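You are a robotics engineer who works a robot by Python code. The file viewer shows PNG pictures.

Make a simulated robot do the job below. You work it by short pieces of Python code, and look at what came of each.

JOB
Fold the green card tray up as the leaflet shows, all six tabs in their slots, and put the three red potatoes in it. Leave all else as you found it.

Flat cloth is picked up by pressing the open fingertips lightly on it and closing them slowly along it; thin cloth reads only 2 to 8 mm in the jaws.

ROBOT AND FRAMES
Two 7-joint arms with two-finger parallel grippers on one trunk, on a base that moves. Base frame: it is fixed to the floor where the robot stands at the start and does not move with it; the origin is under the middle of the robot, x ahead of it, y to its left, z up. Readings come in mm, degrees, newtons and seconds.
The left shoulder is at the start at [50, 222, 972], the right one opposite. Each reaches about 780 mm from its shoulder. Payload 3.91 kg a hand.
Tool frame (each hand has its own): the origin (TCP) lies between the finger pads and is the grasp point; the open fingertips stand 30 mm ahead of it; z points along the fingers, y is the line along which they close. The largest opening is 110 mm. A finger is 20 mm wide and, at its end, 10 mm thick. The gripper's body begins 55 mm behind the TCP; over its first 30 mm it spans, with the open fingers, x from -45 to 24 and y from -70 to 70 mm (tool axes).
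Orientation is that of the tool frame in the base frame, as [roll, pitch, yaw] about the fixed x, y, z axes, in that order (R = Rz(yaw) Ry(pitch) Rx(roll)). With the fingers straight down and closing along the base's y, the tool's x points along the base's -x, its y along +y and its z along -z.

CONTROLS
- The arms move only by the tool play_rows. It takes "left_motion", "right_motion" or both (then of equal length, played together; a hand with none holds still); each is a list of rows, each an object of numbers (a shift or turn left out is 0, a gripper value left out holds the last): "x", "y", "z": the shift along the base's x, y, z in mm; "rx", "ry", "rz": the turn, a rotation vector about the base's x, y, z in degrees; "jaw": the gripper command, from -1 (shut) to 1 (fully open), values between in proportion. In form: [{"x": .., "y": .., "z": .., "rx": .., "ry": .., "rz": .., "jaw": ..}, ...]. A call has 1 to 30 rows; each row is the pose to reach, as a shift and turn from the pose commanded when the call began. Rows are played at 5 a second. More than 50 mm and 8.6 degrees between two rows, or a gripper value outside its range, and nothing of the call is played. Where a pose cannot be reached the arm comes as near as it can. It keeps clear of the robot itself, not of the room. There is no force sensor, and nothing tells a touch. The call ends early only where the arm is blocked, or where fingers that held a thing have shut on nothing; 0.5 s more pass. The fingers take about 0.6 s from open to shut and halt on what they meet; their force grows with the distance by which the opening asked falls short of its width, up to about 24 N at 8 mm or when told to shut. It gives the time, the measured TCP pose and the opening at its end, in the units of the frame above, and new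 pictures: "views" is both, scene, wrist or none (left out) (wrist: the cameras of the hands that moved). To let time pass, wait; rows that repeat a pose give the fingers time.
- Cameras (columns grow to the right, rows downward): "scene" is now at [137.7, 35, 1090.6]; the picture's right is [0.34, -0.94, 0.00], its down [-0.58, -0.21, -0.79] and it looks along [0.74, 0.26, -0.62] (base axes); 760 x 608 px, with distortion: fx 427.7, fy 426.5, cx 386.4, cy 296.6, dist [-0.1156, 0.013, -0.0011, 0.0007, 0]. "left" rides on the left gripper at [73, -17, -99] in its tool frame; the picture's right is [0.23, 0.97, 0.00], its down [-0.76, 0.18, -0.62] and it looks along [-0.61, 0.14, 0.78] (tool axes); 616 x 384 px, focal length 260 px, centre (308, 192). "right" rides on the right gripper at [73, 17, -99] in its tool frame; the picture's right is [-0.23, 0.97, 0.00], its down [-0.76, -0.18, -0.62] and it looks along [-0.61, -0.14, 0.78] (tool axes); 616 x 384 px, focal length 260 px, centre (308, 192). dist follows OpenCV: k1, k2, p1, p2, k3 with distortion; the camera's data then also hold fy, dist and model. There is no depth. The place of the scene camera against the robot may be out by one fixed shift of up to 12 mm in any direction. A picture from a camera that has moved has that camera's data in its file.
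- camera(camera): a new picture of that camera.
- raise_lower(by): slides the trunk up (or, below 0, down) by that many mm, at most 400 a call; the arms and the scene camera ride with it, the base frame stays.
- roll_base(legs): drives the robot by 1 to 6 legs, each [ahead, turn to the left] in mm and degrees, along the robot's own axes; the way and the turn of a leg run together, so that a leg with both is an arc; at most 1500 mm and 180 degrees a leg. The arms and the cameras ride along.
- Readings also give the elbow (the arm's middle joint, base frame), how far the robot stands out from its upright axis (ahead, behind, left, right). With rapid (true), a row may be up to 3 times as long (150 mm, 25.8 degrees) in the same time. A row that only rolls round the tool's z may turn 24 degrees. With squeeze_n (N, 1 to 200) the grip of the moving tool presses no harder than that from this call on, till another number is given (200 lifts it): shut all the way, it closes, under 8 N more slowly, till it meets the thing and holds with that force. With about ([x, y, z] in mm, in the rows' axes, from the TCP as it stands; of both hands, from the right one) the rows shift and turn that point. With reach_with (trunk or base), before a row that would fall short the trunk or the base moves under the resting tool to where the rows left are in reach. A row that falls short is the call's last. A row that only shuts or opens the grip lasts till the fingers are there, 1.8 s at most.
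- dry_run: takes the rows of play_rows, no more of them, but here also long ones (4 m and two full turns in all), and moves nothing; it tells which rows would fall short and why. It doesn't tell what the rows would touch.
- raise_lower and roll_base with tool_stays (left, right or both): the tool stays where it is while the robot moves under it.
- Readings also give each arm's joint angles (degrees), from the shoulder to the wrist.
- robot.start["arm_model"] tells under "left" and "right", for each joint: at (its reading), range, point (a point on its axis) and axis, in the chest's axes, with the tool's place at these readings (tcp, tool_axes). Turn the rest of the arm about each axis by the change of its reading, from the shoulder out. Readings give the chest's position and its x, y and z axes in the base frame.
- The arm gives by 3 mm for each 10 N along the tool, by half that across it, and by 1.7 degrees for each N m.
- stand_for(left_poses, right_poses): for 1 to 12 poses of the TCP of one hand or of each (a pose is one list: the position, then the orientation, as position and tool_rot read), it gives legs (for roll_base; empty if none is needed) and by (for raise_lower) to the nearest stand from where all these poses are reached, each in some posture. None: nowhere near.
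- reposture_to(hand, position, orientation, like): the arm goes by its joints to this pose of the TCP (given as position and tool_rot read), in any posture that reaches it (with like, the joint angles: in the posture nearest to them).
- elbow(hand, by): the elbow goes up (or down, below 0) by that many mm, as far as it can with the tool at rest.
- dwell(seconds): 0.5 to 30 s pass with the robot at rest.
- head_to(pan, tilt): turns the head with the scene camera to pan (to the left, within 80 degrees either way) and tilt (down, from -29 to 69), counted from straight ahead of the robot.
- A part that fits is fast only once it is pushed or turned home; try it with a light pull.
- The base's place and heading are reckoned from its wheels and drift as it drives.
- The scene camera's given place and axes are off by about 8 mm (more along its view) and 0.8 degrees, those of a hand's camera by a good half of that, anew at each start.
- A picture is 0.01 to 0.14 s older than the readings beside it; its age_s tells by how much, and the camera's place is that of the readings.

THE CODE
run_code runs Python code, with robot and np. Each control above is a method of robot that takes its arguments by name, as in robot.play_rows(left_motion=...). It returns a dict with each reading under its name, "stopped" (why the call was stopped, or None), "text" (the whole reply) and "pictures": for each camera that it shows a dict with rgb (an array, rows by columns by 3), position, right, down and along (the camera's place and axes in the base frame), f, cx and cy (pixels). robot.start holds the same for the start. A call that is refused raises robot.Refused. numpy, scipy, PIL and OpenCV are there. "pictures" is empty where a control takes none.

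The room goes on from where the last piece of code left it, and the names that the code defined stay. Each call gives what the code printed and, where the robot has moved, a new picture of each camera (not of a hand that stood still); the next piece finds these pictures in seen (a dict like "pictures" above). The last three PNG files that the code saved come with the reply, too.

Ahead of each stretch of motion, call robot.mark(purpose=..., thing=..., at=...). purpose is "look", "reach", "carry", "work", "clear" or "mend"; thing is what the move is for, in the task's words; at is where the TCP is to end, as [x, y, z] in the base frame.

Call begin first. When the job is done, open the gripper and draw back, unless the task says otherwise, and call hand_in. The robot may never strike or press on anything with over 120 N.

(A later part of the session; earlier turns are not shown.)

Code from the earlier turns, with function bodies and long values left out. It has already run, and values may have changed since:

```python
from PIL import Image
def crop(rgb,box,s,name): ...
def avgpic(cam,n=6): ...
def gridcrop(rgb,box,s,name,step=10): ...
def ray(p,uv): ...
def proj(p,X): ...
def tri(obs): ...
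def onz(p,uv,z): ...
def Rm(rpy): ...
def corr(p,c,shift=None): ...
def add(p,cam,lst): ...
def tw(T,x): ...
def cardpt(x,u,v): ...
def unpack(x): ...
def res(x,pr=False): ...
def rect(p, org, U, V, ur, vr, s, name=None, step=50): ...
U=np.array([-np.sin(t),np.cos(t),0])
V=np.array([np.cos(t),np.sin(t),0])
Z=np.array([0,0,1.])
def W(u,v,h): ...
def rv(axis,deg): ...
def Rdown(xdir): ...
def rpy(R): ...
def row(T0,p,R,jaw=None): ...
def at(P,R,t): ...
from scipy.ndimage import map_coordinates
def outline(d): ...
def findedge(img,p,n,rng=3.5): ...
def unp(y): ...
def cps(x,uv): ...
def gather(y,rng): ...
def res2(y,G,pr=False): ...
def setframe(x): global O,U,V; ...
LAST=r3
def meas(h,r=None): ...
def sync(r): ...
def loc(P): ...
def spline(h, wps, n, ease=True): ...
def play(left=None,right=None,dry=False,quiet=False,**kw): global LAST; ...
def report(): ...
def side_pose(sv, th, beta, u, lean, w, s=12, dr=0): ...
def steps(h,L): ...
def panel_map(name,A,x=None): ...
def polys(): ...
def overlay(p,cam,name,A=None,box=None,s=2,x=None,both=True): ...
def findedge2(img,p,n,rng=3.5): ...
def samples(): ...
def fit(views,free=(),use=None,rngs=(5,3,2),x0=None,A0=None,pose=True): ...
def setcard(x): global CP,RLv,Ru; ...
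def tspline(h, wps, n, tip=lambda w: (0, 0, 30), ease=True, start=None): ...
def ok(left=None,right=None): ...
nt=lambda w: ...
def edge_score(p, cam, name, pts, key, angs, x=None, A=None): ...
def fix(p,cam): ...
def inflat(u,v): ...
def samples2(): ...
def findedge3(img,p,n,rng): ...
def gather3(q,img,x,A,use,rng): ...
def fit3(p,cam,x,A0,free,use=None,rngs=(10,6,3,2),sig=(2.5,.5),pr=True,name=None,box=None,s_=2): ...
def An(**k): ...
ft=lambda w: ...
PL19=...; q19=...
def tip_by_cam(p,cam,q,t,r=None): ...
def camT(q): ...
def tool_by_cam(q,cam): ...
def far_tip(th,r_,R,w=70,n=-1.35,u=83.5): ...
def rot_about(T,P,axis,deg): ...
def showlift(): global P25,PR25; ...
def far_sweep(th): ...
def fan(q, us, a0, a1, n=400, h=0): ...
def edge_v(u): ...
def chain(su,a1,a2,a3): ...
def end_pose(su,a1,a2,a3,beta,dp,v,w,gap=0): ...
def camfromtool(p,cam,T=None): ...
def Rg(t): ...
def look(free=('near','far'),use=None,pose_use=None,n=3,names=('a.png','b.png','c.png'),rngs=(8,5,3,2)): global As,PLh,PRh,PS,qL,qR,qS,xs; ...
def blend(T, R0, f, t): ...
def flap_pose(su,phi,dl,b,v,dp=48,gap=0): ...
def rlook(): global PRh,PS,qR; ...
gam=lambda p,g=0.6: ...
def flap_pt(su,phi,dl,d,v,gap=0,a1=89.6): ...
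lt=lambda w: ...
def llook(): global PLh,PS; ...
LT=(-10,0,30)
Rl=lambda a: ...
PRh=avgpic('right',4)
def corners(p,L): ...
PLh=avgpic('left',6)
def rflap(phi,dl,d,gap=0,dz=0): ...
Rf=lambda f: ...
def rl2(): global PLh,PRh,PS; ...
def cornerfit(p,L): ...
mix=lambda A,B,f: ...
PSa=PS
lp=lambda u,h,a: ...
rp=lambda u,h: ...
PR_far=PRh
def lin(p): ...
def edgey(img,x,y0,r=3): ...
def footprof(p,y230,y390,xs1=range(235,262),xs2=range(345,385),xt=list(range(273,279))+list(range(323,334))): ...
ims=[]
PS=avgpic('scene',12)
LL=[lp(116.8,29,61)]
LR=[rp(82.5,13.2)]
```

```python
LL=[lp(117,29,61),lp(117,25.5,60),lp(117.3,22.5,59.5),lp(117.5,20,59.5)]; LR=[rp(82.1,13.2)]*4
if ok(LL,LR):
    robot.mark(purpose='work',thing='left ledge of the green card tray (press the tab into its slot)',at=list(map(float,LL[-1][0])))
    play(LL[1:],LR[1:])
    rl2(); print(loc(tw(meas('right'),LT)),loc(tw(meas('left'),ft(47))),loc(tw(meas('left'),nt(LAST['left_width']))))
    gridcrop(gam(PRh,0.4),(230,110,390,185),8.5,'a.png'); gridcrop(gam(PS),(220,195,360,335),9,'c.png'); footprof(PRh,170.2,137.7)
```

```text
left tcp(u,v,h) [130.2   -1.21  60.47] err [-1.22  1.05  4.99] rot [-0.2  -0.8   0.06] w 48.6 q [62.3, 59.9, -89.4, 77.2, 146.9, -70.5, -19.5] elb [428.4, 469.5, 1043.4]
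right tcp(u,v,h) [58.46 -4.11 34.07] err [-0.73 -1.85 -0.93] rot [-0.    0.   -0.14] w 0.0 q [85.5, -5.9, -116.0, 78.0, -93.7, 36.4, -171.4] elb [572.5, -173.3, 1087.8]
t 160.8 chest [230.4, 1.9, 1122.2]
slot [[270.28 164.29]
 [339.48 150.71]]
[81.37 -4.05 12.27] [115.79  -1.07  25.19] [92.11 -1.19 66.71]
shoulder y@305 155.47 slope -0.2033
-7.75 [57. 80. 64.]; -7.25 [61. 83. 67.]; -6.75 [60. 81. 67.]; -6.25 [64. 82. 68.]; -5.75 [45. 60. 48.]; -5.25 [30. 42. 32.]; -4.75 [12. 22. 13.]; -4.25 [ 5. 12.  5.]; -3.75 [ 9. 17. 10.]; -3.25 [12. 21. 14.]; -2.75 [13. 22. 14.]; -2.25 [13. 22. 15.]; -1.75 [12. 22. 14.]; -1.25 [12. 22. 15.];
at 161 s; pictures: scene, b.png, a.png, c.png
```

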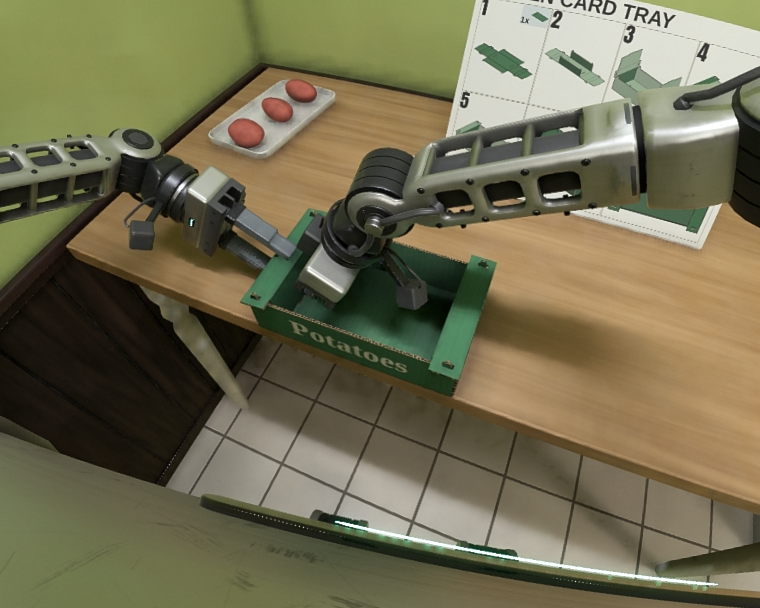

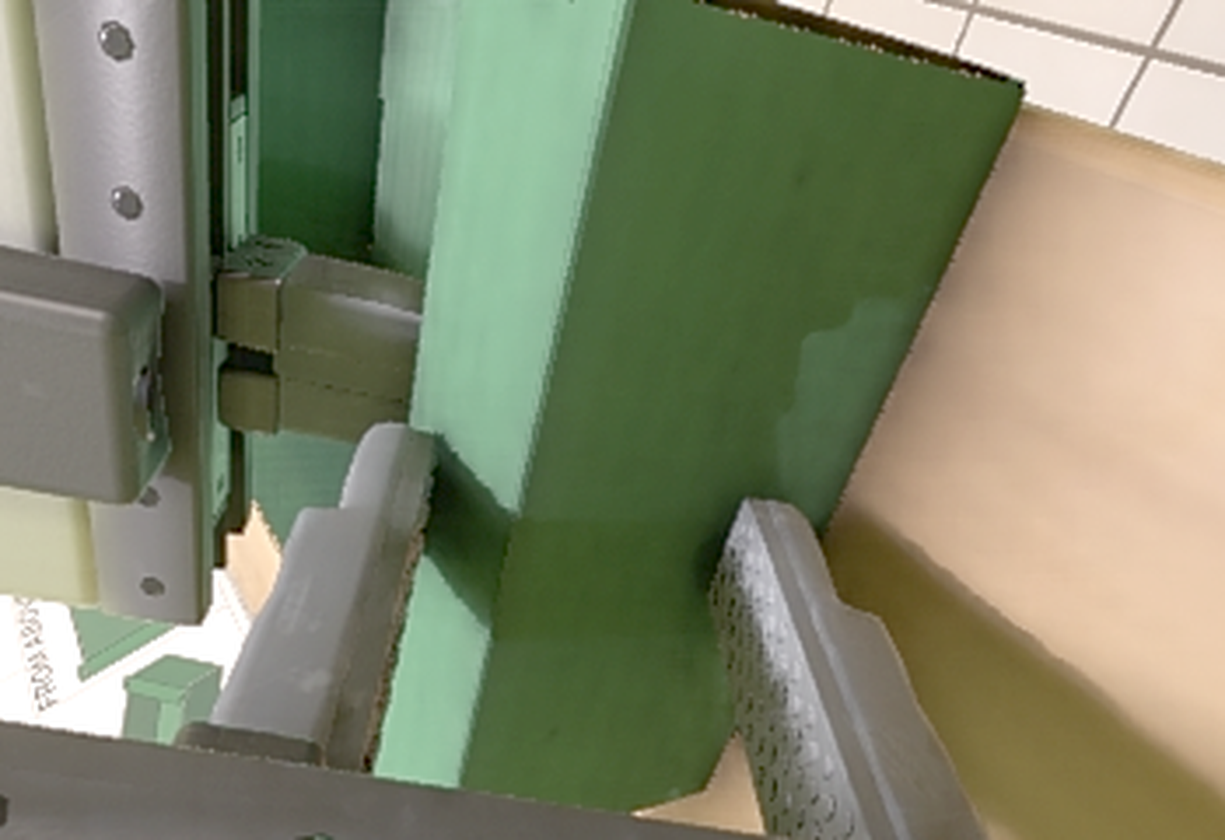

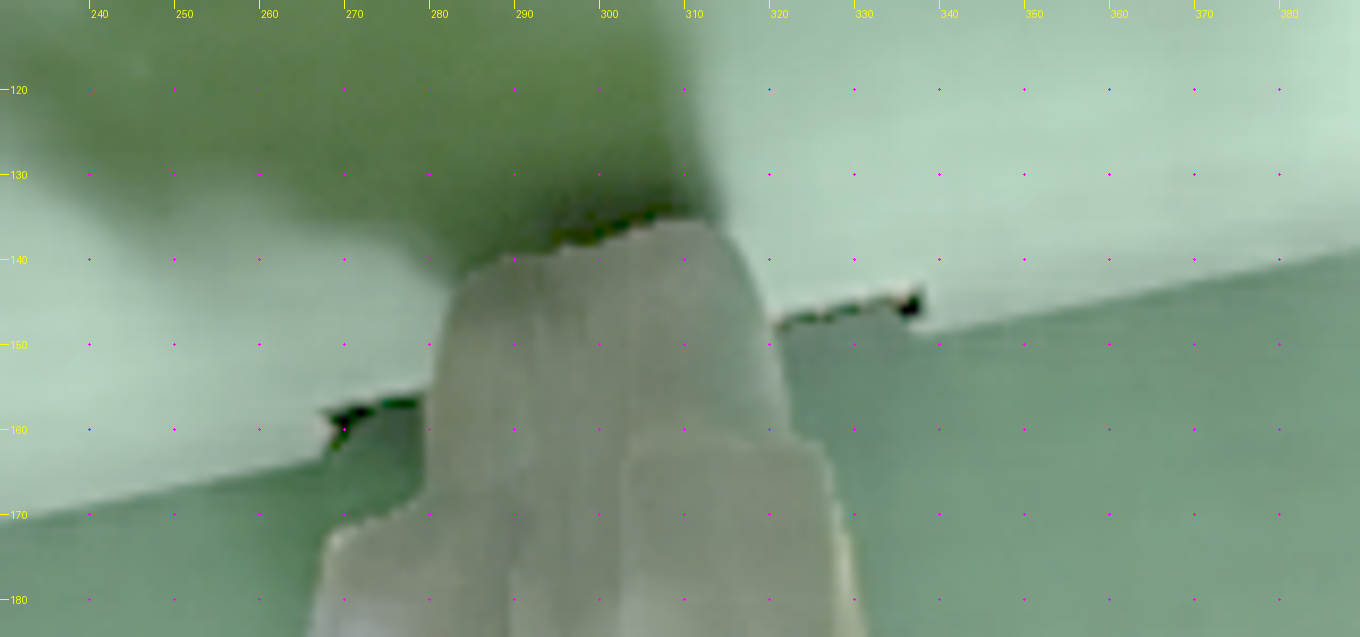

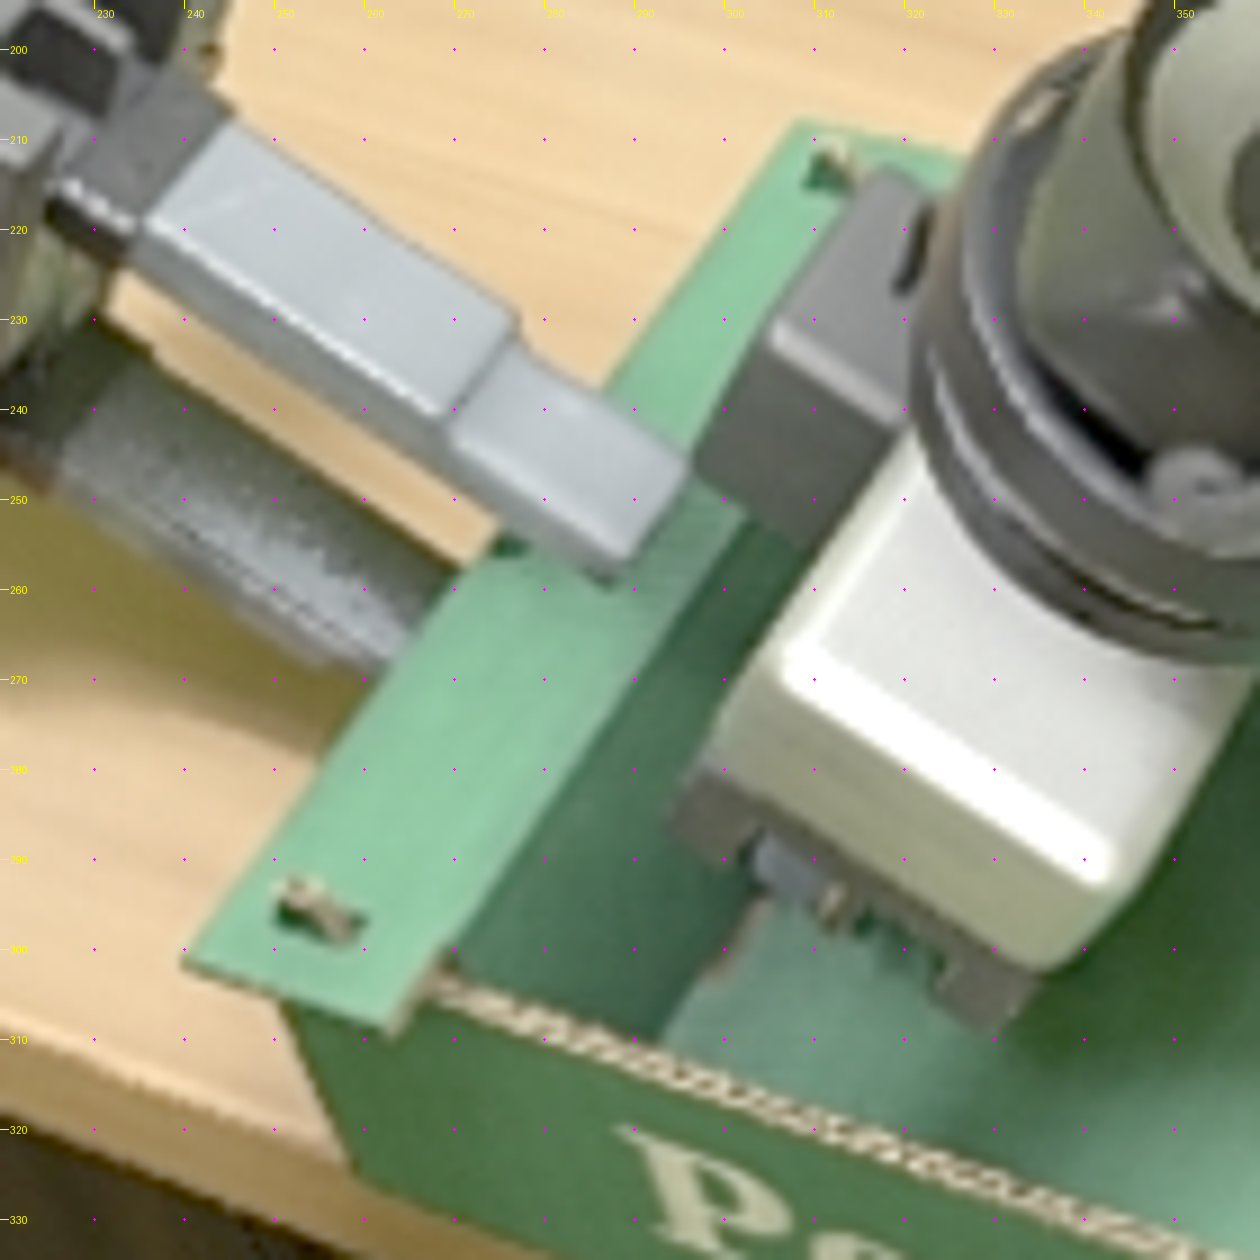

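```python
PS=avgpic('scene',16); PLh=avgpic('left',8)
def subedge(img,a,b,fun,r=2.5,trim=2.5):
    a=np.array(a,float);b=np.array(b,float)
    for it in range(3):
        Ln=np.linalg.norm(b-a); t=(b-a)/Ln; n=np.array([-t[1],t[0]]); S=np.arange(trim,Ln-trim,0.5); ts=np.linspace(-r,r,41); o=[]
        for s in S:
            pts=a+t*s+ts[:,None]*n; g=fun(np.stack([map_coordinates(img[...,k],[pts[:,1],pts[:,0]],order=1) for k in range(3)],1))
            o.append(g)
        o=np.array(o); g0,g1=o[:,:4].mean(),o[:,-4:].mean(); off=-r+2*r*np.clip((o-g1)/(g0-g1),0,1).mean(1)
        c=np.polyfit(S,off,1); a,b=a+n*c[1],b+n*(c[1]+c[0]*Ln)
    return a,b,np.std(off-np.polyval(c,S))
GR=lambda c:c[:,1]-c[:,0]
def tilt(p,a,b,yaw,fun=GR,cam='scene'):
    q=fix(p,cam); a,b,sd=subedge(p['rgb'].astype(float),a,b,fun); n=np.cross(ray(q,a)[1],ray(q,b)[1]); u=np.array([-np.sin(np.radians(yaw)),np.cos(np.radians(yaw)),0])
    return round(np.degrees(np.arctan(-(n@u)/n[2])),2),round(sd,2)
def yawof(p,a,b,fun=GR):
    q=fix(p,'scene'); a,b,sd=subedge(p['rgb'].astype(float),a,b,fun); d=onz(q,a,763)-onz(q,b,763); return np.degrees(np.arctan2(-d[0],d[1])),sd
gridcrop(gam(PS),(230,195,510,415),5,'c.png')
y=yawof(PS,(262,327),(450,394)); print('yaw',y)
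print('Lfar',tilt(PS,(307.5,207.5),(326,211.8),y[0]),'Lnear',tilt(PS,(240,301),(262.5,308.5),y[0],fun=lambda c:c[:,2]+c[:,1]-c[:,0]))
print('Rfar',tilt(PS,(471,254),(495.5,261.8),y[0]),'Rnear',tilt(PS,(427.5,368.7),(458,379.3),y[0],fun=lambda c:c[:,2]+c[:,1]-c[:,0]))
ya=yawof(PSa,(252,323),(438,391.5)); print('151 s: yaw',ya,'Lnear',tilt(PSa,(230,296.8),(252,304.8),ya[0],fun=lambda c:c[:,2]+c[:,1]-c[:,0]),'Rfar',tilt(PSa,(460.5,251.3),(485,259),ya[0]))
```

```text
yaw (np.float64(-10.317483723557128), np.float64(0.2000403690142259))
Lfar (np.float64(-6.94), np.float64(0.19)) Lnear (np.float64(-3.65), np.float64(0.11))
Rfar (np.float64(2.74), np.float64(0.29)) Rnear (np.float64(1.46), np.float64(0.11))
151 s: yaw (np.float64(-10.500381334772813), np.float64(0.21479470707716325)) Lnear (np.float64(1.17), np.float64(0.08)) Rfar (np.float64(1.27), np.float64(0.35))
at 161 s; pictures: c.png
```

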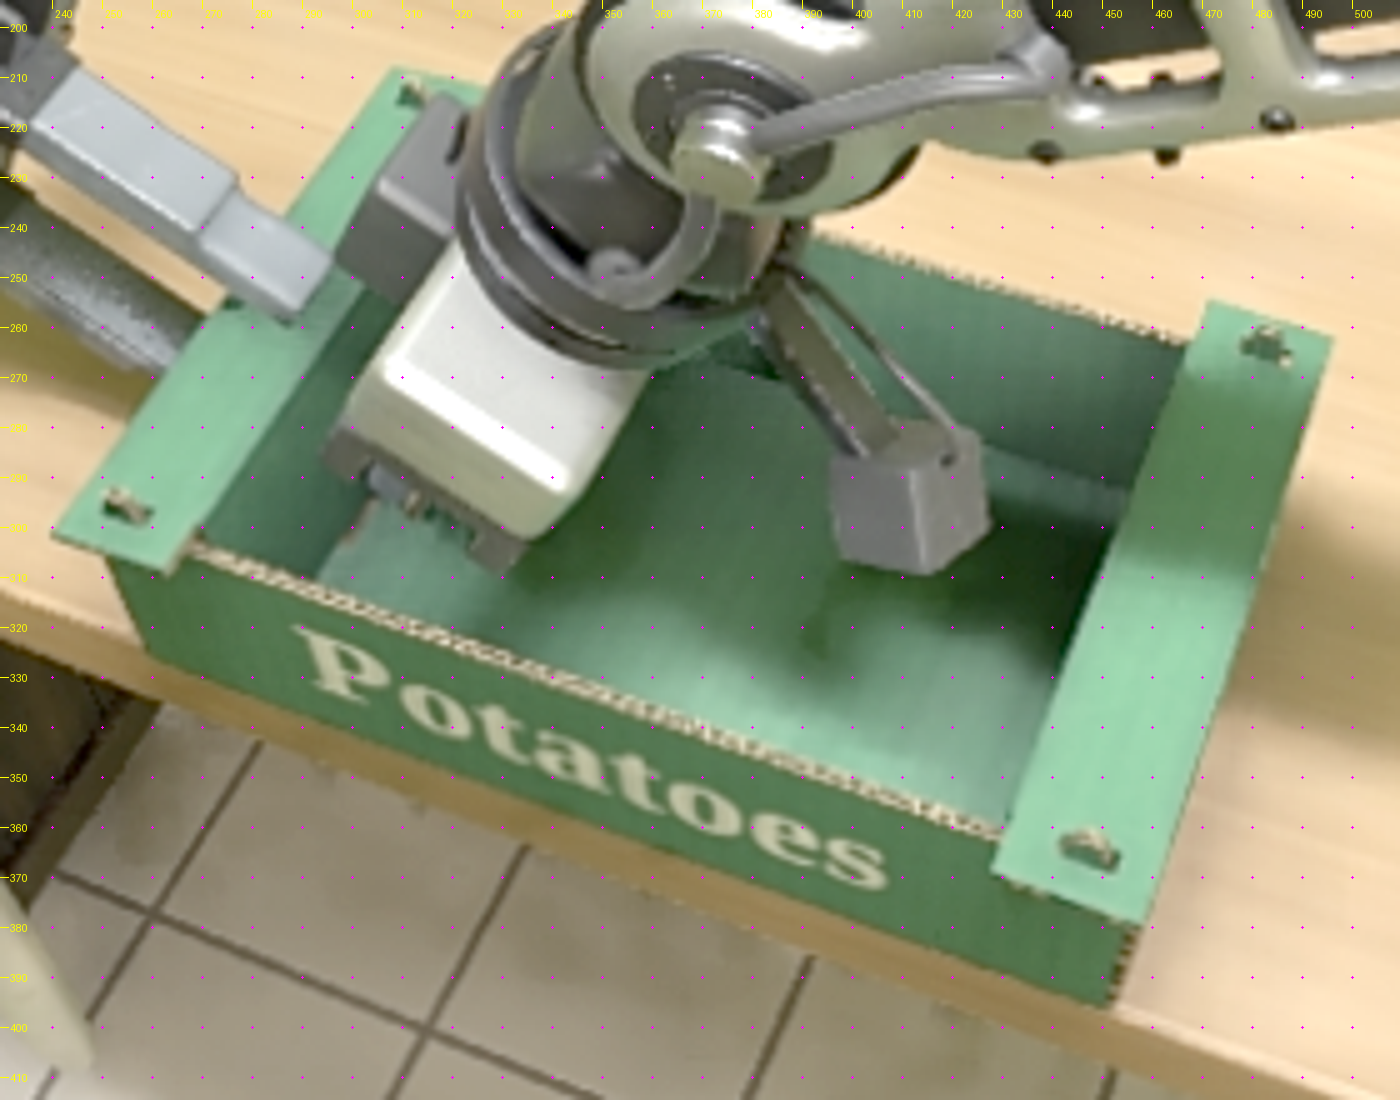

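```python
I=PL19['rgb'].astype(float)
a,b,sd=subedge(I,(70,66.2),(159,87.3),lambda c:c[:,0]); c_,d_,sd2=subedge(I,(68,74.3),(160,96),lambda c:c[:,1],r=1.0)
P=[onz(q19,x,763.13) for x in (a,b,c_,d_)]; t=(P[1]-P[0]); t/=np.linalg.norm(t); n=np.cross(t,Z)
print('slot width',(P[2]-P[0])@n,(P[3]-P[1])@n,'len',np.linalg.norm(onz(q19,(66.5,74),763.13)-onz(q19,(160.5,96),763.13)))
qs=fix(PS,'scene'); qr=fix(PRh,'right')
def coef(q,P):
    p0=proj(q,np.array([P,P+V,P+U,P+Z])); t=p0[1]-p0[0]; t/=np.linalg.norm(t); n=np.array([-t[1],t[0]]); return (p0[2]-p0[0])@n,(p0[3]-p0[0])@n
print('scene',coef(qs,W(84,-20,0)),'right',coef(qr,W(84,0,0)))
I=PS['rgb'].astype(float)
p0=proj(qs,np.array([W(84,-20,0),W(84,-19,0)])); t=p0[1]-p0[0]; t/=np.linalg.norm(t); n=np.array([-t[1],t[0]]); c0=np.array([297,303.3])
for s0,s1 in ((-7,-2),(2,8)):
    print([(o,np.mean([[map_coordinates(I[...,k],[[ (c0+t*s+n*o)[1]],[(c0+t*s+n*o)[0]]],order=1)[0] for k in range(2)] for s in np.arange(s0,s1,.25)],0).round().astype(int).tolist()) for o in np.arange(-3,5.1,0.5).tolist()])
crop(gam(PRh,0.45),(250,135,360,175),12,'a.png')
```

```text
slot width 4.86095524027649 4.557122336124558 len 45.37477689390439
scene (np.float64(-0.700425196952953), np.float64(-0.34848677928949007)) right (np.float64(-0.8984435692897009), np.float64(-1.371363208846138))
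[(-3.0, [17, 34]), (-2.5, [17, 33]), (-2.0, [16, 32]), (-1.5, [15, 31]), (-1.0, [17, 33]), (-0.5, [22, 39]), (0.0, [31, 49]), (0.5, [41, 60]), (1.0, [48, 68]), (1.5, [50, 71]), (2.0, [49, 71]), (2.5, [48, 70]), (3.0, [47, 69]), (3.5, [46, 68]), (4.0, [46, 67]), (4.5, [45, 67]), (5.0, [45, 66])]
[(-3.0, [17, 33]), (-2.5, [16, 32]), (-2.0, [16, 31]), (-1.5, [16, 30]), (-1.0, [17, 29]), (-0.5, [18, 28]), (0.0, [20, 29]), (0.5, [25, 31]), (1.0, [32, 37]), (1.5, [39, 43]), (2.0, [44, 50]), (2.5, [47, 55]), (3.0, [49, 60]), (3.5, [48, 64]), (4.0, [46, 65]), (4.5, [45, 65]), (5.0, [44, 64])]
at 161 s; pictures: a.png
```

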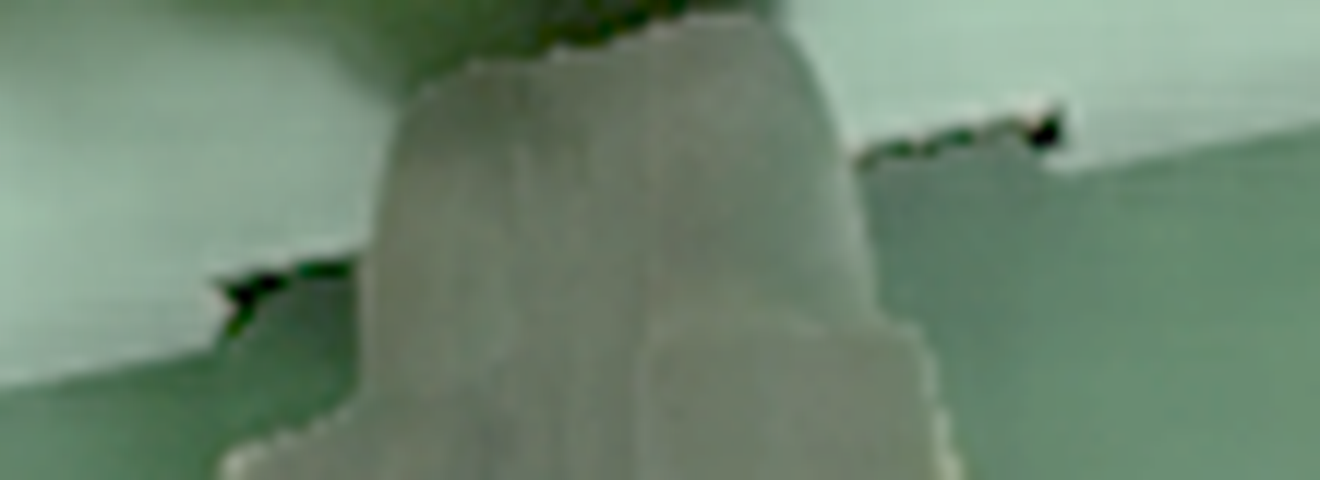

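```python
LL=[lp(117.5,25.5,60),lp(117.5,28.5,60.5)]; LR=[rp(81,13.2),rp(80.4,13.2)]
if ok(LL,LR):
    robot.mark(purpose='mend',thing='left inner flap of the green card tray (centre its tab over the slot)',at=list(map(float,LR[-1][0])))
    play(LL,LR)
    rl2(); print(loc(tw(meas('right'),LT)),loc(tw(meas('left'),ft(47))),loc(tw(meas('left'),nt(LAST['left_width']))))
    gridcrop(gam(PRh,0.4),(230,110,390,185),8.5,'a.png'); gridcrop(gam(PS),(220,195,360,335),9,'c.png'); footprof(PRh,171,138.5)
```

```text
left tcp(u,v,h) [131.55  -2.17  63.67] err [-0.49  0.09 -0.06] rot [-0.2  -0.2   0.06] w 46.4 q [62.5, 60.2, -89.0, 77.3, 146.8, -70.9, -19.1] elb [426.6, 471.5, 1042.7]
right tcp(u,v,h) [57.18 -2.75 34.77] err [-0.3  -0.49 -0.23] rot [-0.09 -0.1  -0.29] w 0.0 q [85.7, -5.5, -116.0, 78.6, -93.9, 36.4, -171.1] elb [575.6, -173.3, 1090.6]
t 161.5 chest [231.6, 0.6, 1121.8]
slot [[273.83 168.32]
 [342.63 154.77]]
[80.06 -2.61 12.93] [116.89  -2.03  28.49] [94.03 -2.15 69.22]
shoulder y@305 157.15 slope -0.2062
-7.75 [55. 78. 62.]; -7.25 [60. 85. 68.]; -6.75 [58. 80. 64.]; -6.25 [64. 86. 71.]; -5.75 [65. 81. 67.]; -5.25 [59. 74. 61.]; -4.75 [48. 57. 46.]; -4.25 [25. 35. 24.]; -3.75 [14. 19. 11.]; -3.25 [12. 20. 12.]; -2.75 [11. 17. 10.]; -2.25 [16. 26. 18.]; -1.75 [13. 22. 14.]; -1.25 [15. 27. 18.];
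at 162 s; pictures: scene, b.png, a.png, c.png
```

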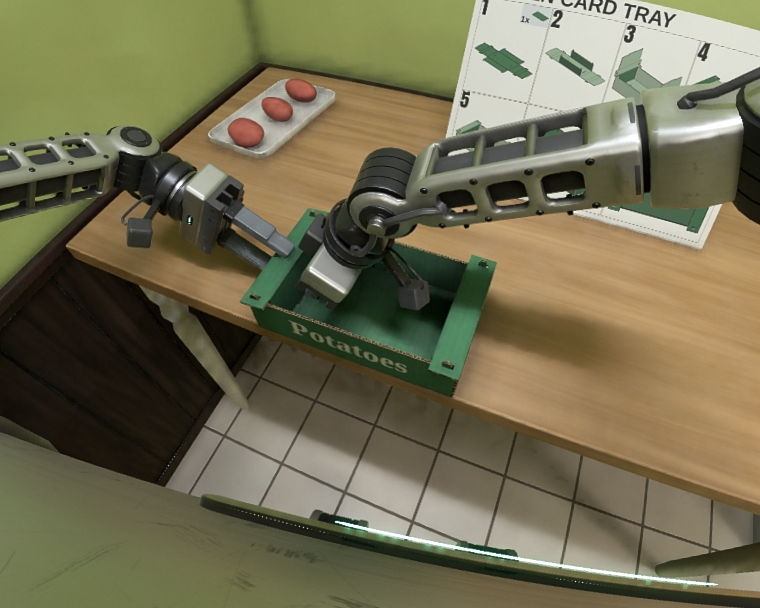

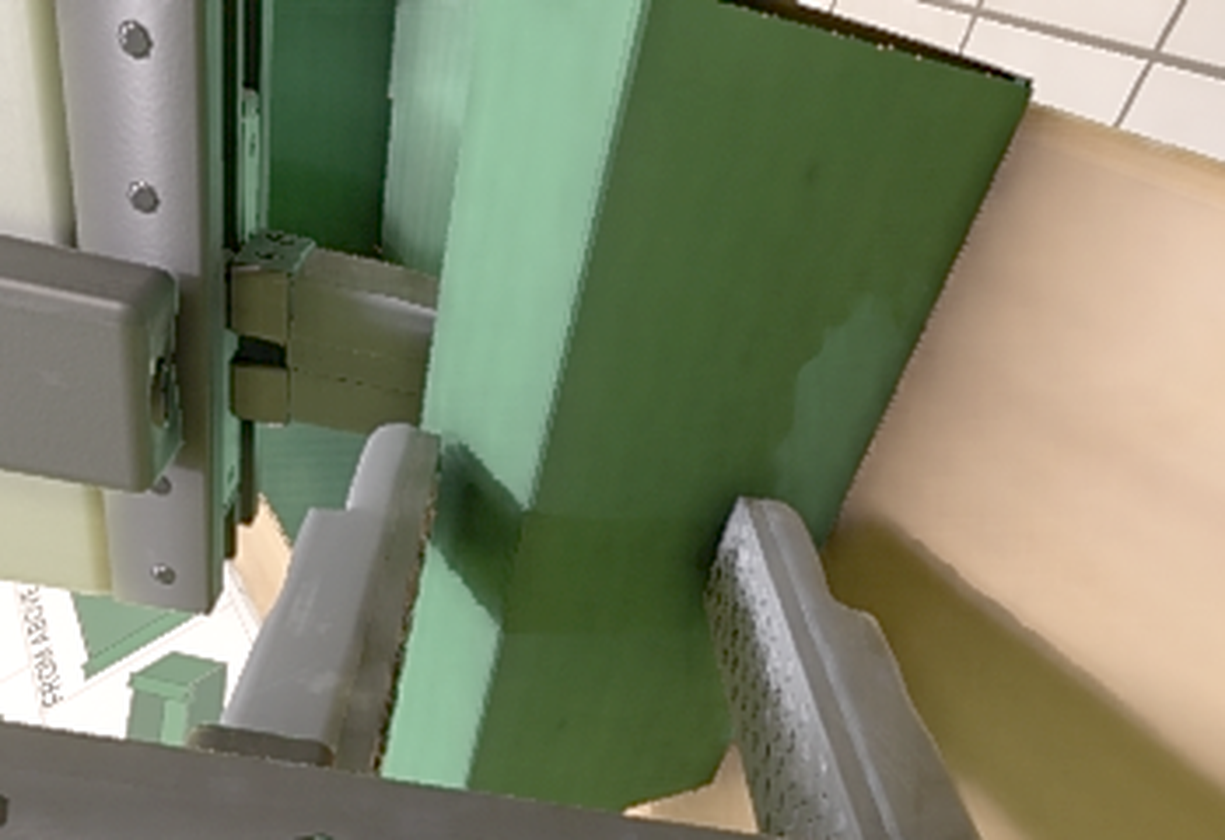

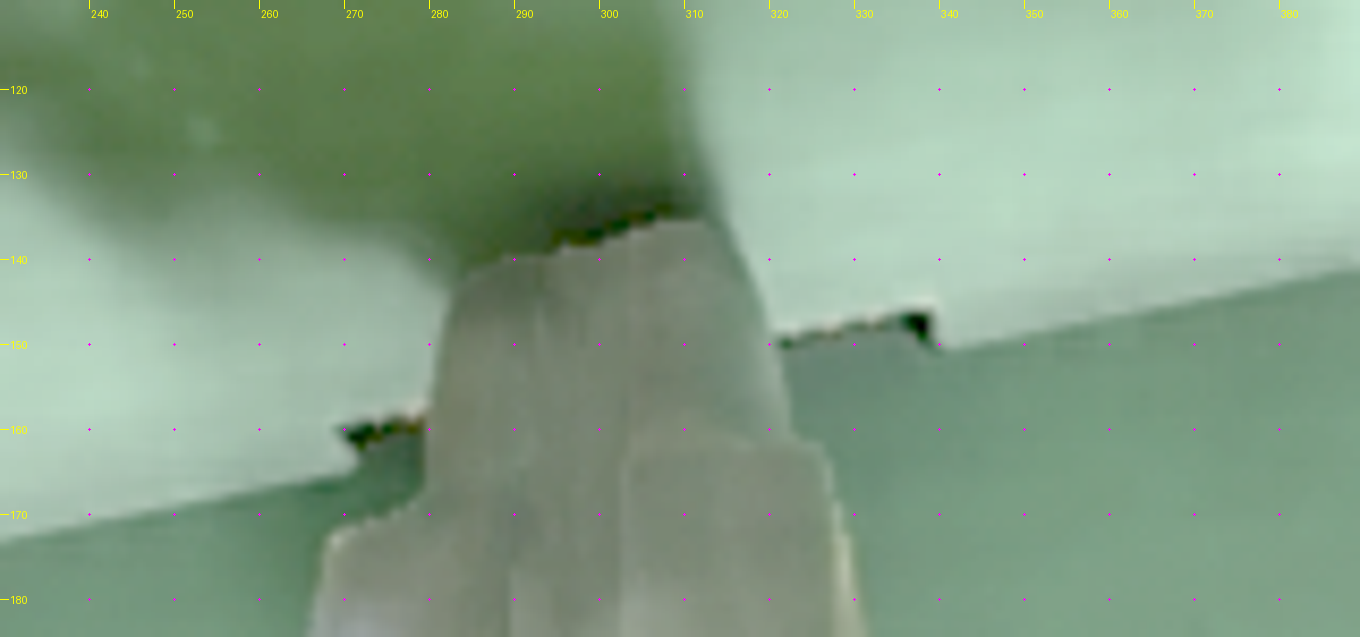

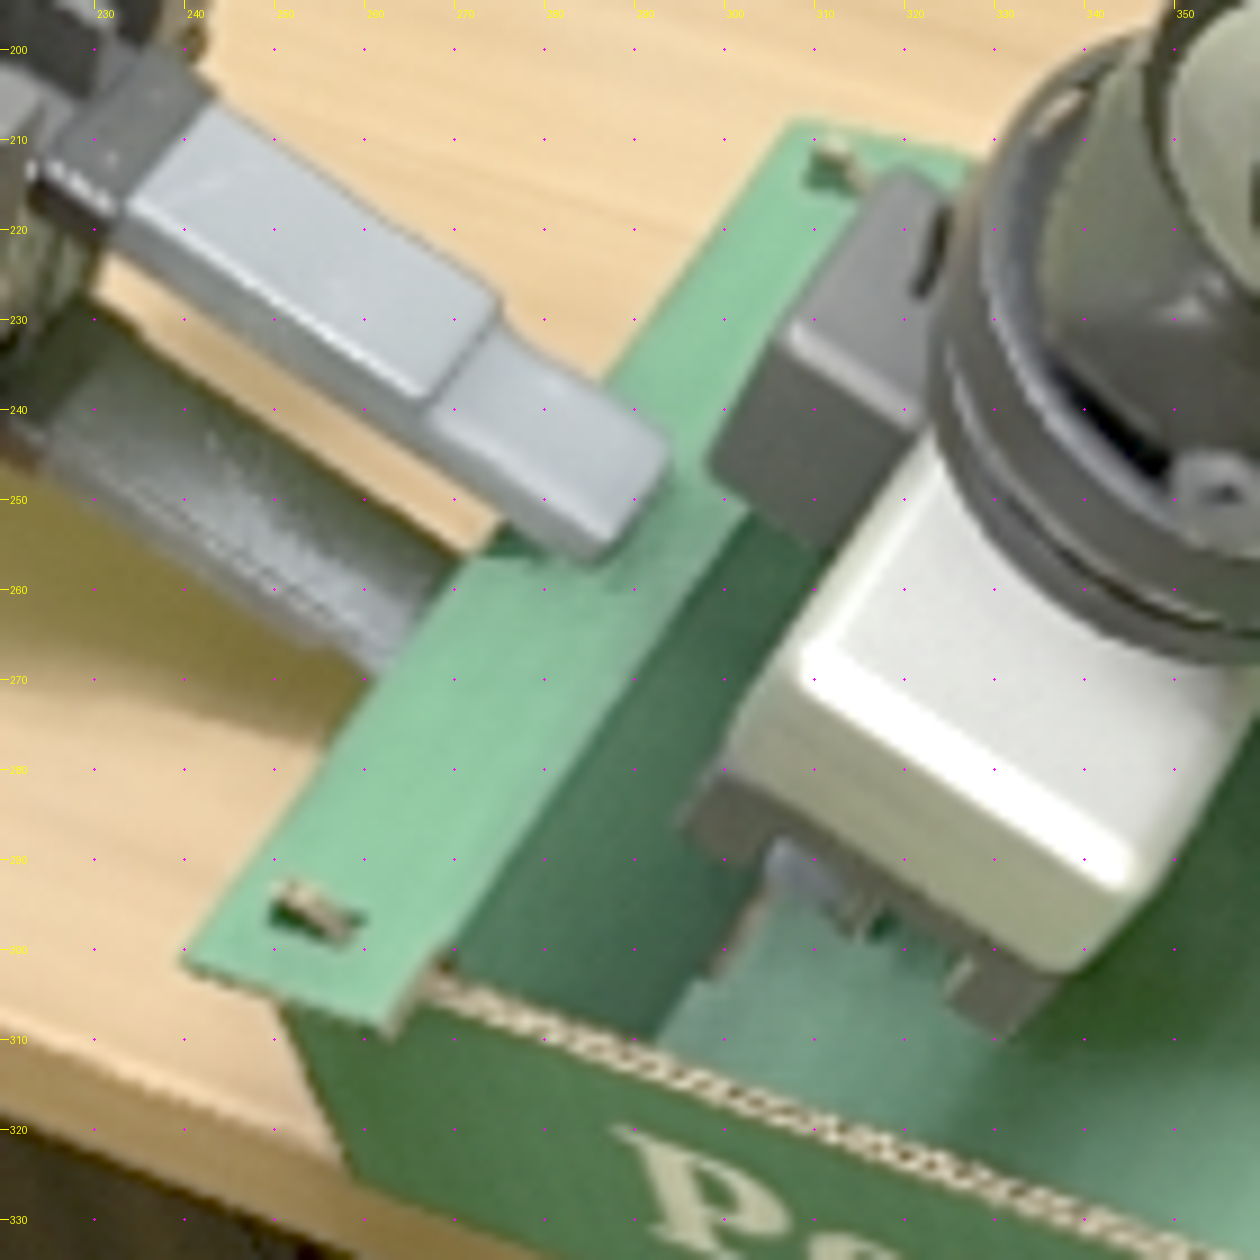

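```python
LL=[lp(117.7,25,60),lp(118,22,59.5),lp(118,19,59.5)]
def sceneprof(p,c0=(297,303.3)):
    I=p['rgb'].astype(float); qs=fix(p,'scene'); c0=np.array(c0)
    p0=proj(qs,np.array([W(84,-20,0),W(84,-19,0)])); t=p0[1]-p0[0]; t/=np.linalg.norm(t); n=np.array([-t[1],t[0]])
    for s0,s1 in ((-7,-2),(2,8)):
        print([(o,*np.mean([[map_coordinates(I[...,k],[[ (c0+t*s+n*o)[1]],[(c0+t*s+n*o)[0]]],order=1)[0] for k in range(2)] for s in np.arange(s0,s1,.25)],0).round().astype(int).tolist()) for o in np.arange(-1.5,4.6,0.5).tolist()])
def ledges(p):
    y=yawof(p,(262,327),(450,394))[0]; f=lambda c:c[:,2]+c[:,1]-c[:,0]
    print('yaw',round(y,2),'Lfar',tilt(p,(307.5,207.5),(327,212),y),'Lnear',tilt(p,(240,301),(262.5,308.5),y,fun=f),'Rfar',tilt(p,(471,254),(495.5,261.8),y),'Rnear',tilt(p,(427.5,368.7),(458,379.3),y,fun=f))
PS=avgpic('scene',12); sceneprof(PS); ledges(PS)
if ok(LL):
    robot.mark(purpose='work',thing='left ledge of the green card tray (press the tab into its slot)',at=list(map(float,LL[-1][0])))
    play(LL)
    rl2(); print(loc(tw(meas('right'),LT)),loc(tw(meas('left'),ft(47))),loc(tw(meas('left'),nt(LAST['left_width']))))
    PS=avgpic('scene',12); sceneprof(PS); ledges(PS)
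    gridcrop(gam(PRh,0.4),(230,110,390,185),8.5,'a.png'); gridcrop(gam(PS),(220,195,360,335),9,'c.png'); footprof(PRh,171.5,138.7)
```

```text
[(-1.5, 17, 33), (-1.0, 20, 38), (-0.5, 27, 46), (0.0, 37, 57), (0.5, 46, 67), (1.0, 50, 72), (1.5, 51, 74), (2.0, 51, 74), (2.5, 50, 73), (3.0, 49, 72), (3.5, 48, 71), (4.0, 47, 70), (4.5, 46, 70)]
[(-1.5, 18, 32), (-1.0, 18, 31), (-0.5, 20, 30), (0.0, 24, 32), (0.5, 31, 36), (1.0, 39, 43), (1.5, 45, 51), (2.0, 50, 58), (2.5, 53, 64), (3.0, 54, 69), (3.5, 53, 71), (4.0, 50, 72), (4.5, 48, 71)]
yaw -10.3 Lfar (np.float64(-6.64), np.float64(0.18)) Lnear (np.float64(-4.0), np.float64(0.12)) Rfar (np.float64(2.94), np.float64(0.21)) Rnear (np.float64(1.48), np.float64(0.09))
left tcp(u,v,h) [131.71  -0.78  60.47] err [-0.21  1.48  5.99] rot [-0.2  -1.2  -0.14] w 48.5 q [62.0, 59.5, -88.8, 76.3, 146.8, -71.2, -19.6] elb [428.7, 469.8, 1041.9]
right tcp(u,v,h) [57.09 -3.25 35.17] err [-0.39 -0.98  0.17] rot [-0.18  0.1  -0.23] w 0.0 q [85.7, -5.5, -116.1, 78.5, -93.9, 36.3, -171.2] elb [575.6, -173.3, 1090.6]
t 162.4 chest [230.6, 1.3, 1122.1]
slot [[272.14 167.56]
 [341.   154.14]]
[80.04 -3.08 13.41] [117.05  -0.69  25.29] [93.68 -0.89 66.93]
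[(-1.5, 17, 33), (-1.0, 17, 34), (-0.5, 20, 37), (0.0, 27, 45), (0.5, 36, 55), (1.0, 44, 64), (1.5, 48, 70), (2.0, 49, 72), (2.5, 49, 71), (3.0, 48, 71), (3.5, 47, 70), (4.0, 47, 69), (4.5, 46, 69)]
[(-1.5, 18, 33), (-1.0, 18, 32), (-0.5, 19, 30), (0.0, 21, 30), (0.5, 25, 32), (1.0, 31, 36), (1.5, 36, 41), (2.0, 41, 47), (2.5, 45, 53), (3.0, 49, 61), (3.5, 51, 66), (4.0, 51, 69), (4.5, 49, 70)]
yaw -10.3 Lfar (np.float64(-6.5), np.float64(0.2)) Lnear (np.float64(-4.16), np.float64(0.16)) Rfar (np.float64(3.03), np.float64(0.21)) Rnear (np.float64(1.34), np.float64(0.12))
shoulder y@305 156.73 slope -0.2033
-7.75 [57. 81. 64.]; -7.25 [60. 83. 67.]; -6.75 [60. 81. 66.]; -6.25 [65. 84. 69.]; -5.75 [62. 77. 63.]; -5.25 [40. 53. 41.]; -4.75 [28. 37. 26.]; -4.25 [ 9. 17.  8.]; -3.75 [12. 18. 10.]; -3.25 [13. 20. 14.]; -2.75 [14. 22. 14.]; -2.25 [13. 22. 15.]; -1.75 [13. 23. 16.]; -1.25 [12. 22. 14.];
at 162 s; pictures: scene, b.png, a.png, c.png
```

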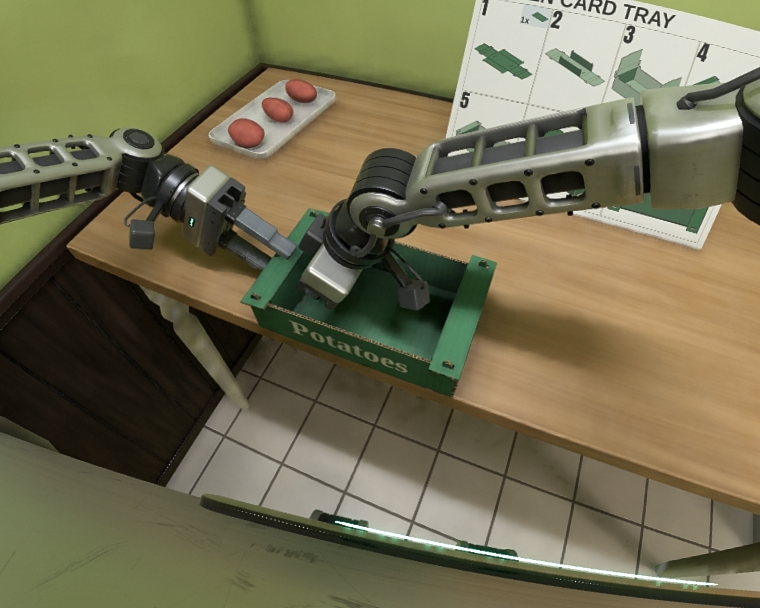

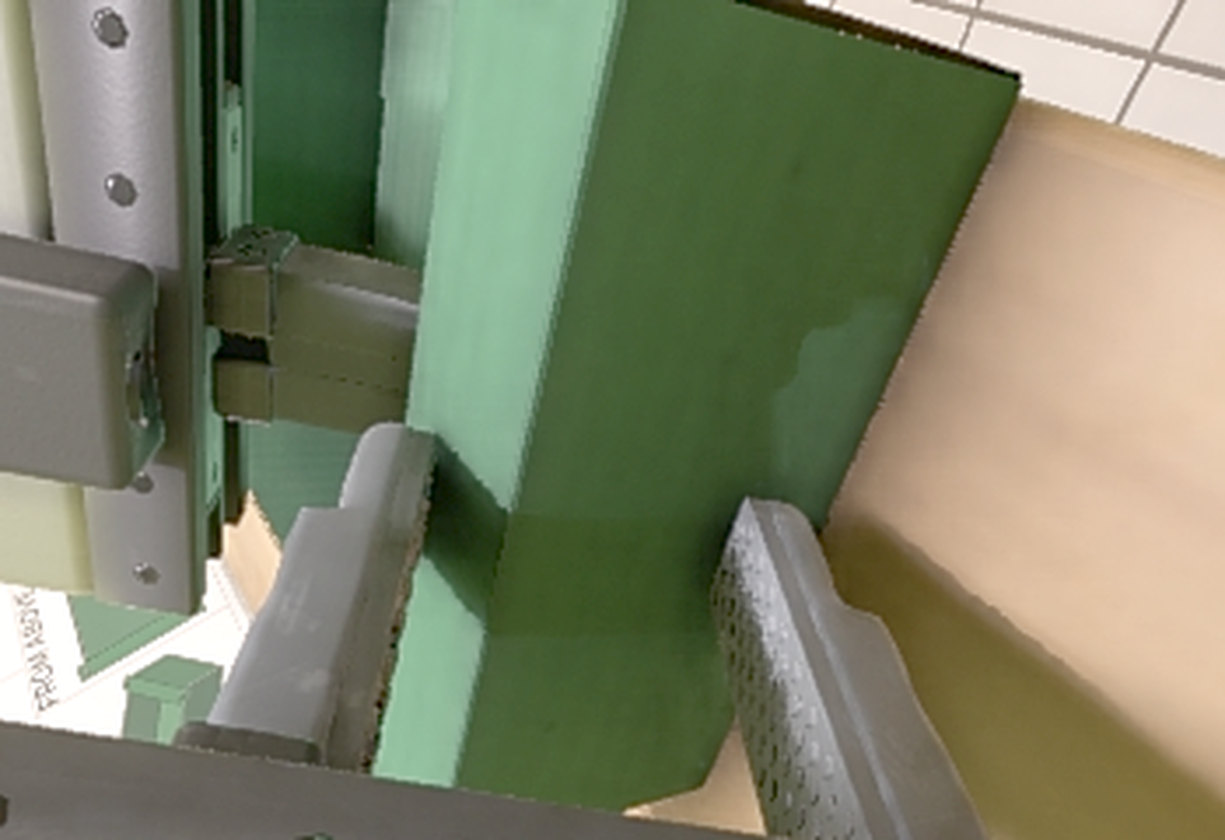

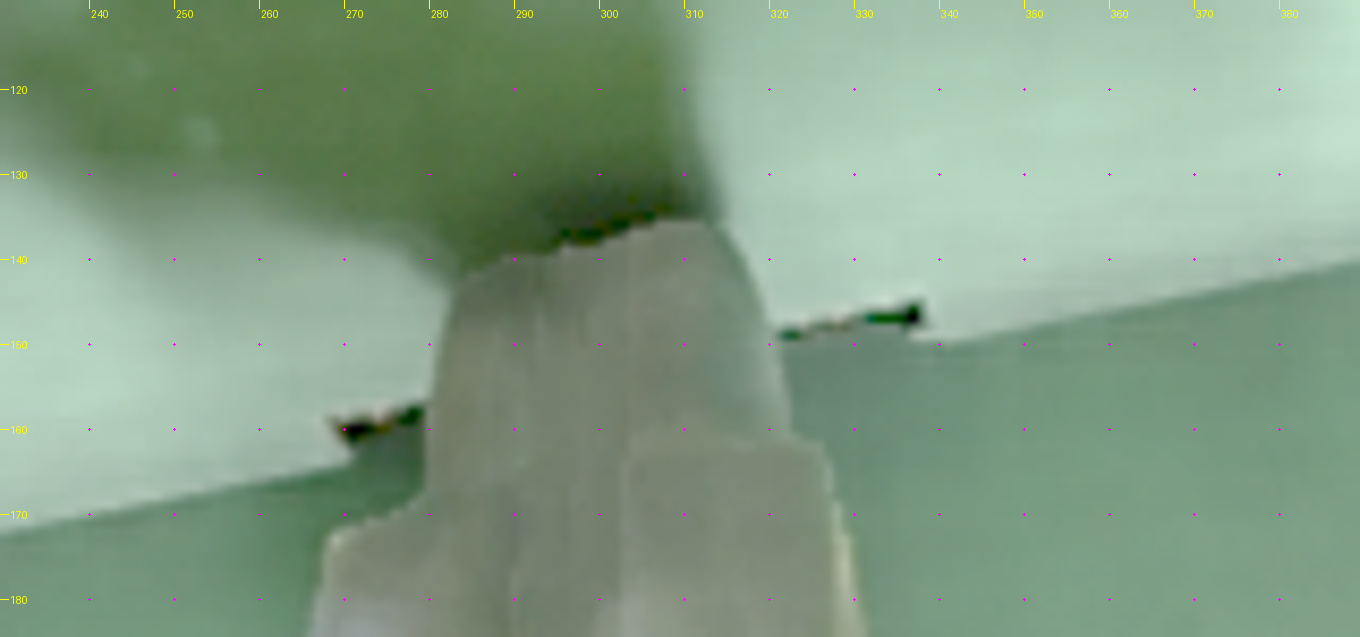

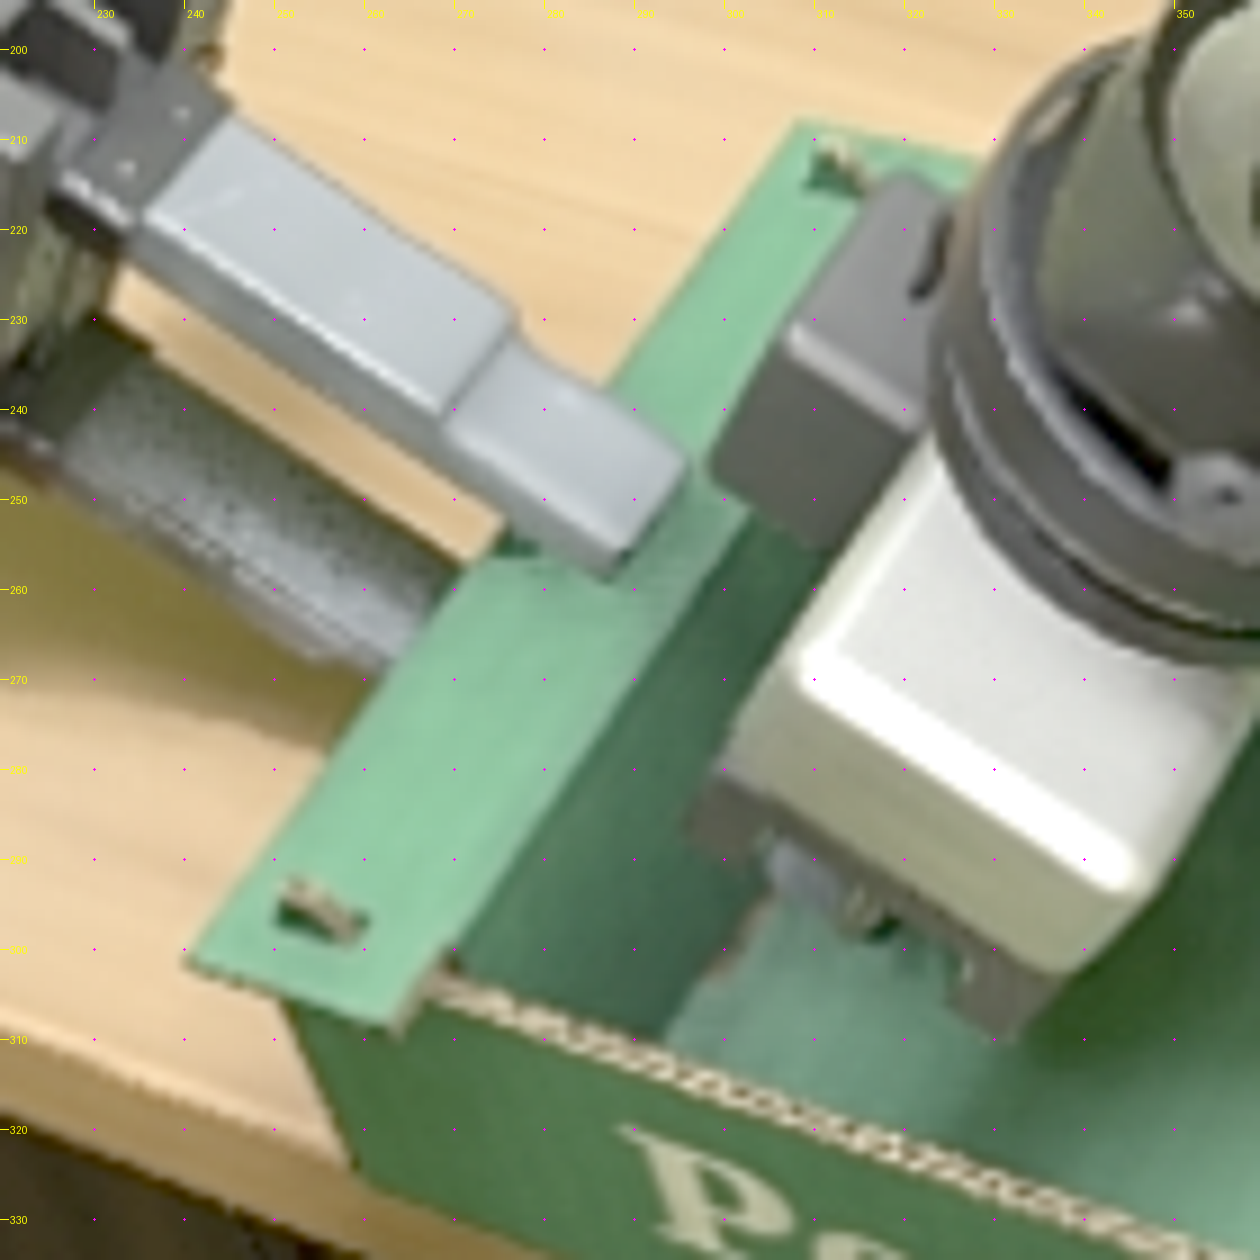

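```python
LL=[lp(119,26,60),lp(121,31,61)]
if ok(LL):
    robot.mark(purpose='work',thing='left end of the green card tray (check that the tab holds)',at=list(map(float,LL[-1][0])))
    play(LL,quiet=True)
    PRh=avgpic('right',8); footprof(PRh,172,139.2)
    LAST=robot.dwell(seconds=2.0)
    rl2(); footprof(PRh,172,139.2)
    PS=avgpic('scene',12); sceneprof(PS); ledges(PS)
    gridcrop(gam(PRh,0.4),(230,110,390,185),8.5,'a.png'); gridcrop(gam(PS),(220,195,360,335),9,'c.png')
```

```text
shoulder y@305 157.08 slope -0.2025
-7.75 [53. 75. 60.]; -7.25 [60. 81. 66.]; -6.75 [58. 76. 61.]; -6.25 [67. 83. 68.]; -5.75 [57. 69. 56.]; -5.25 [44. 53. 41.]; -4.75 [25. 31. 21.]; -4.25 [12. 18.  9.]; -3.75 [ 8. 13.  8.]; -3.25 [14. 22. 15.]; -2.75 [10. 17. 11.]; -2.25 [14. 24. 17.]; -1.75 [10. 19. 12.]; -1.25 [13. 24. 16.]; 
slot [[272.45 167.87]
 [341.37 154.43]]
shoulder y@305 157.26 slope -0.2033
-7.75 [58. 81. 65.]; -7.25 [59. 82. 67.]; -6.75 [61. 82. 67.]; -6.25 [64. 83. 69.]; -5.75 [57. 72. 59.]; -5.25 [31. 45. 34.]; -4.75 [24. 34. 24.]; -4.25 [ 2. 12.  4.]; -3.75 [ 9. 17. 10.]; -3.25 [13. 22. 15.]; -2.75 [13. 22. 15.]; -2.25 [14. 25. 17.]; -1.75 [13. 23. 15.]; -1.25 [12. 24. 16.]; 
[(-1.5, 16, 32), (-1.0, 18, 34), (-0.5, 23, 40), (0.0, 32, 50), (0.5, 42, 61), (1.0, 48, 69), (1.5, 50, 72), (2.0, 50, 72), (2.5, 48, 71), (3.0, 48, 71), (3.5, 47, 70), (4.0, 47, 70), (4.5, 46, 69)]
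[(-1.5, 18, 32), (-1.0, 18, 31), (-0.5, 19, 30), (0.0, 22, 30), (0.5, 26, 33), (1.0, 33, 37), (1.5, 39, 44), (2.0, 45, 51), (2.5, 50, 58), (3.0, 53, 65), (3.5, 53, 69), (4.0, 51, 71), (4.5, 49, 70)]
yaw -10.32 Lfar (np.float64(-7.26), np.float64(0.21)) Lnear (np.float64(-3.71), np.float64(0.11)) Rfar (np.float64(3.19), np.float64(0.21)) Rnear (np.float64(1.28), np.float64(0.08))
at 165 s; pictures: scene, left, b.png, a.png, c.png
```

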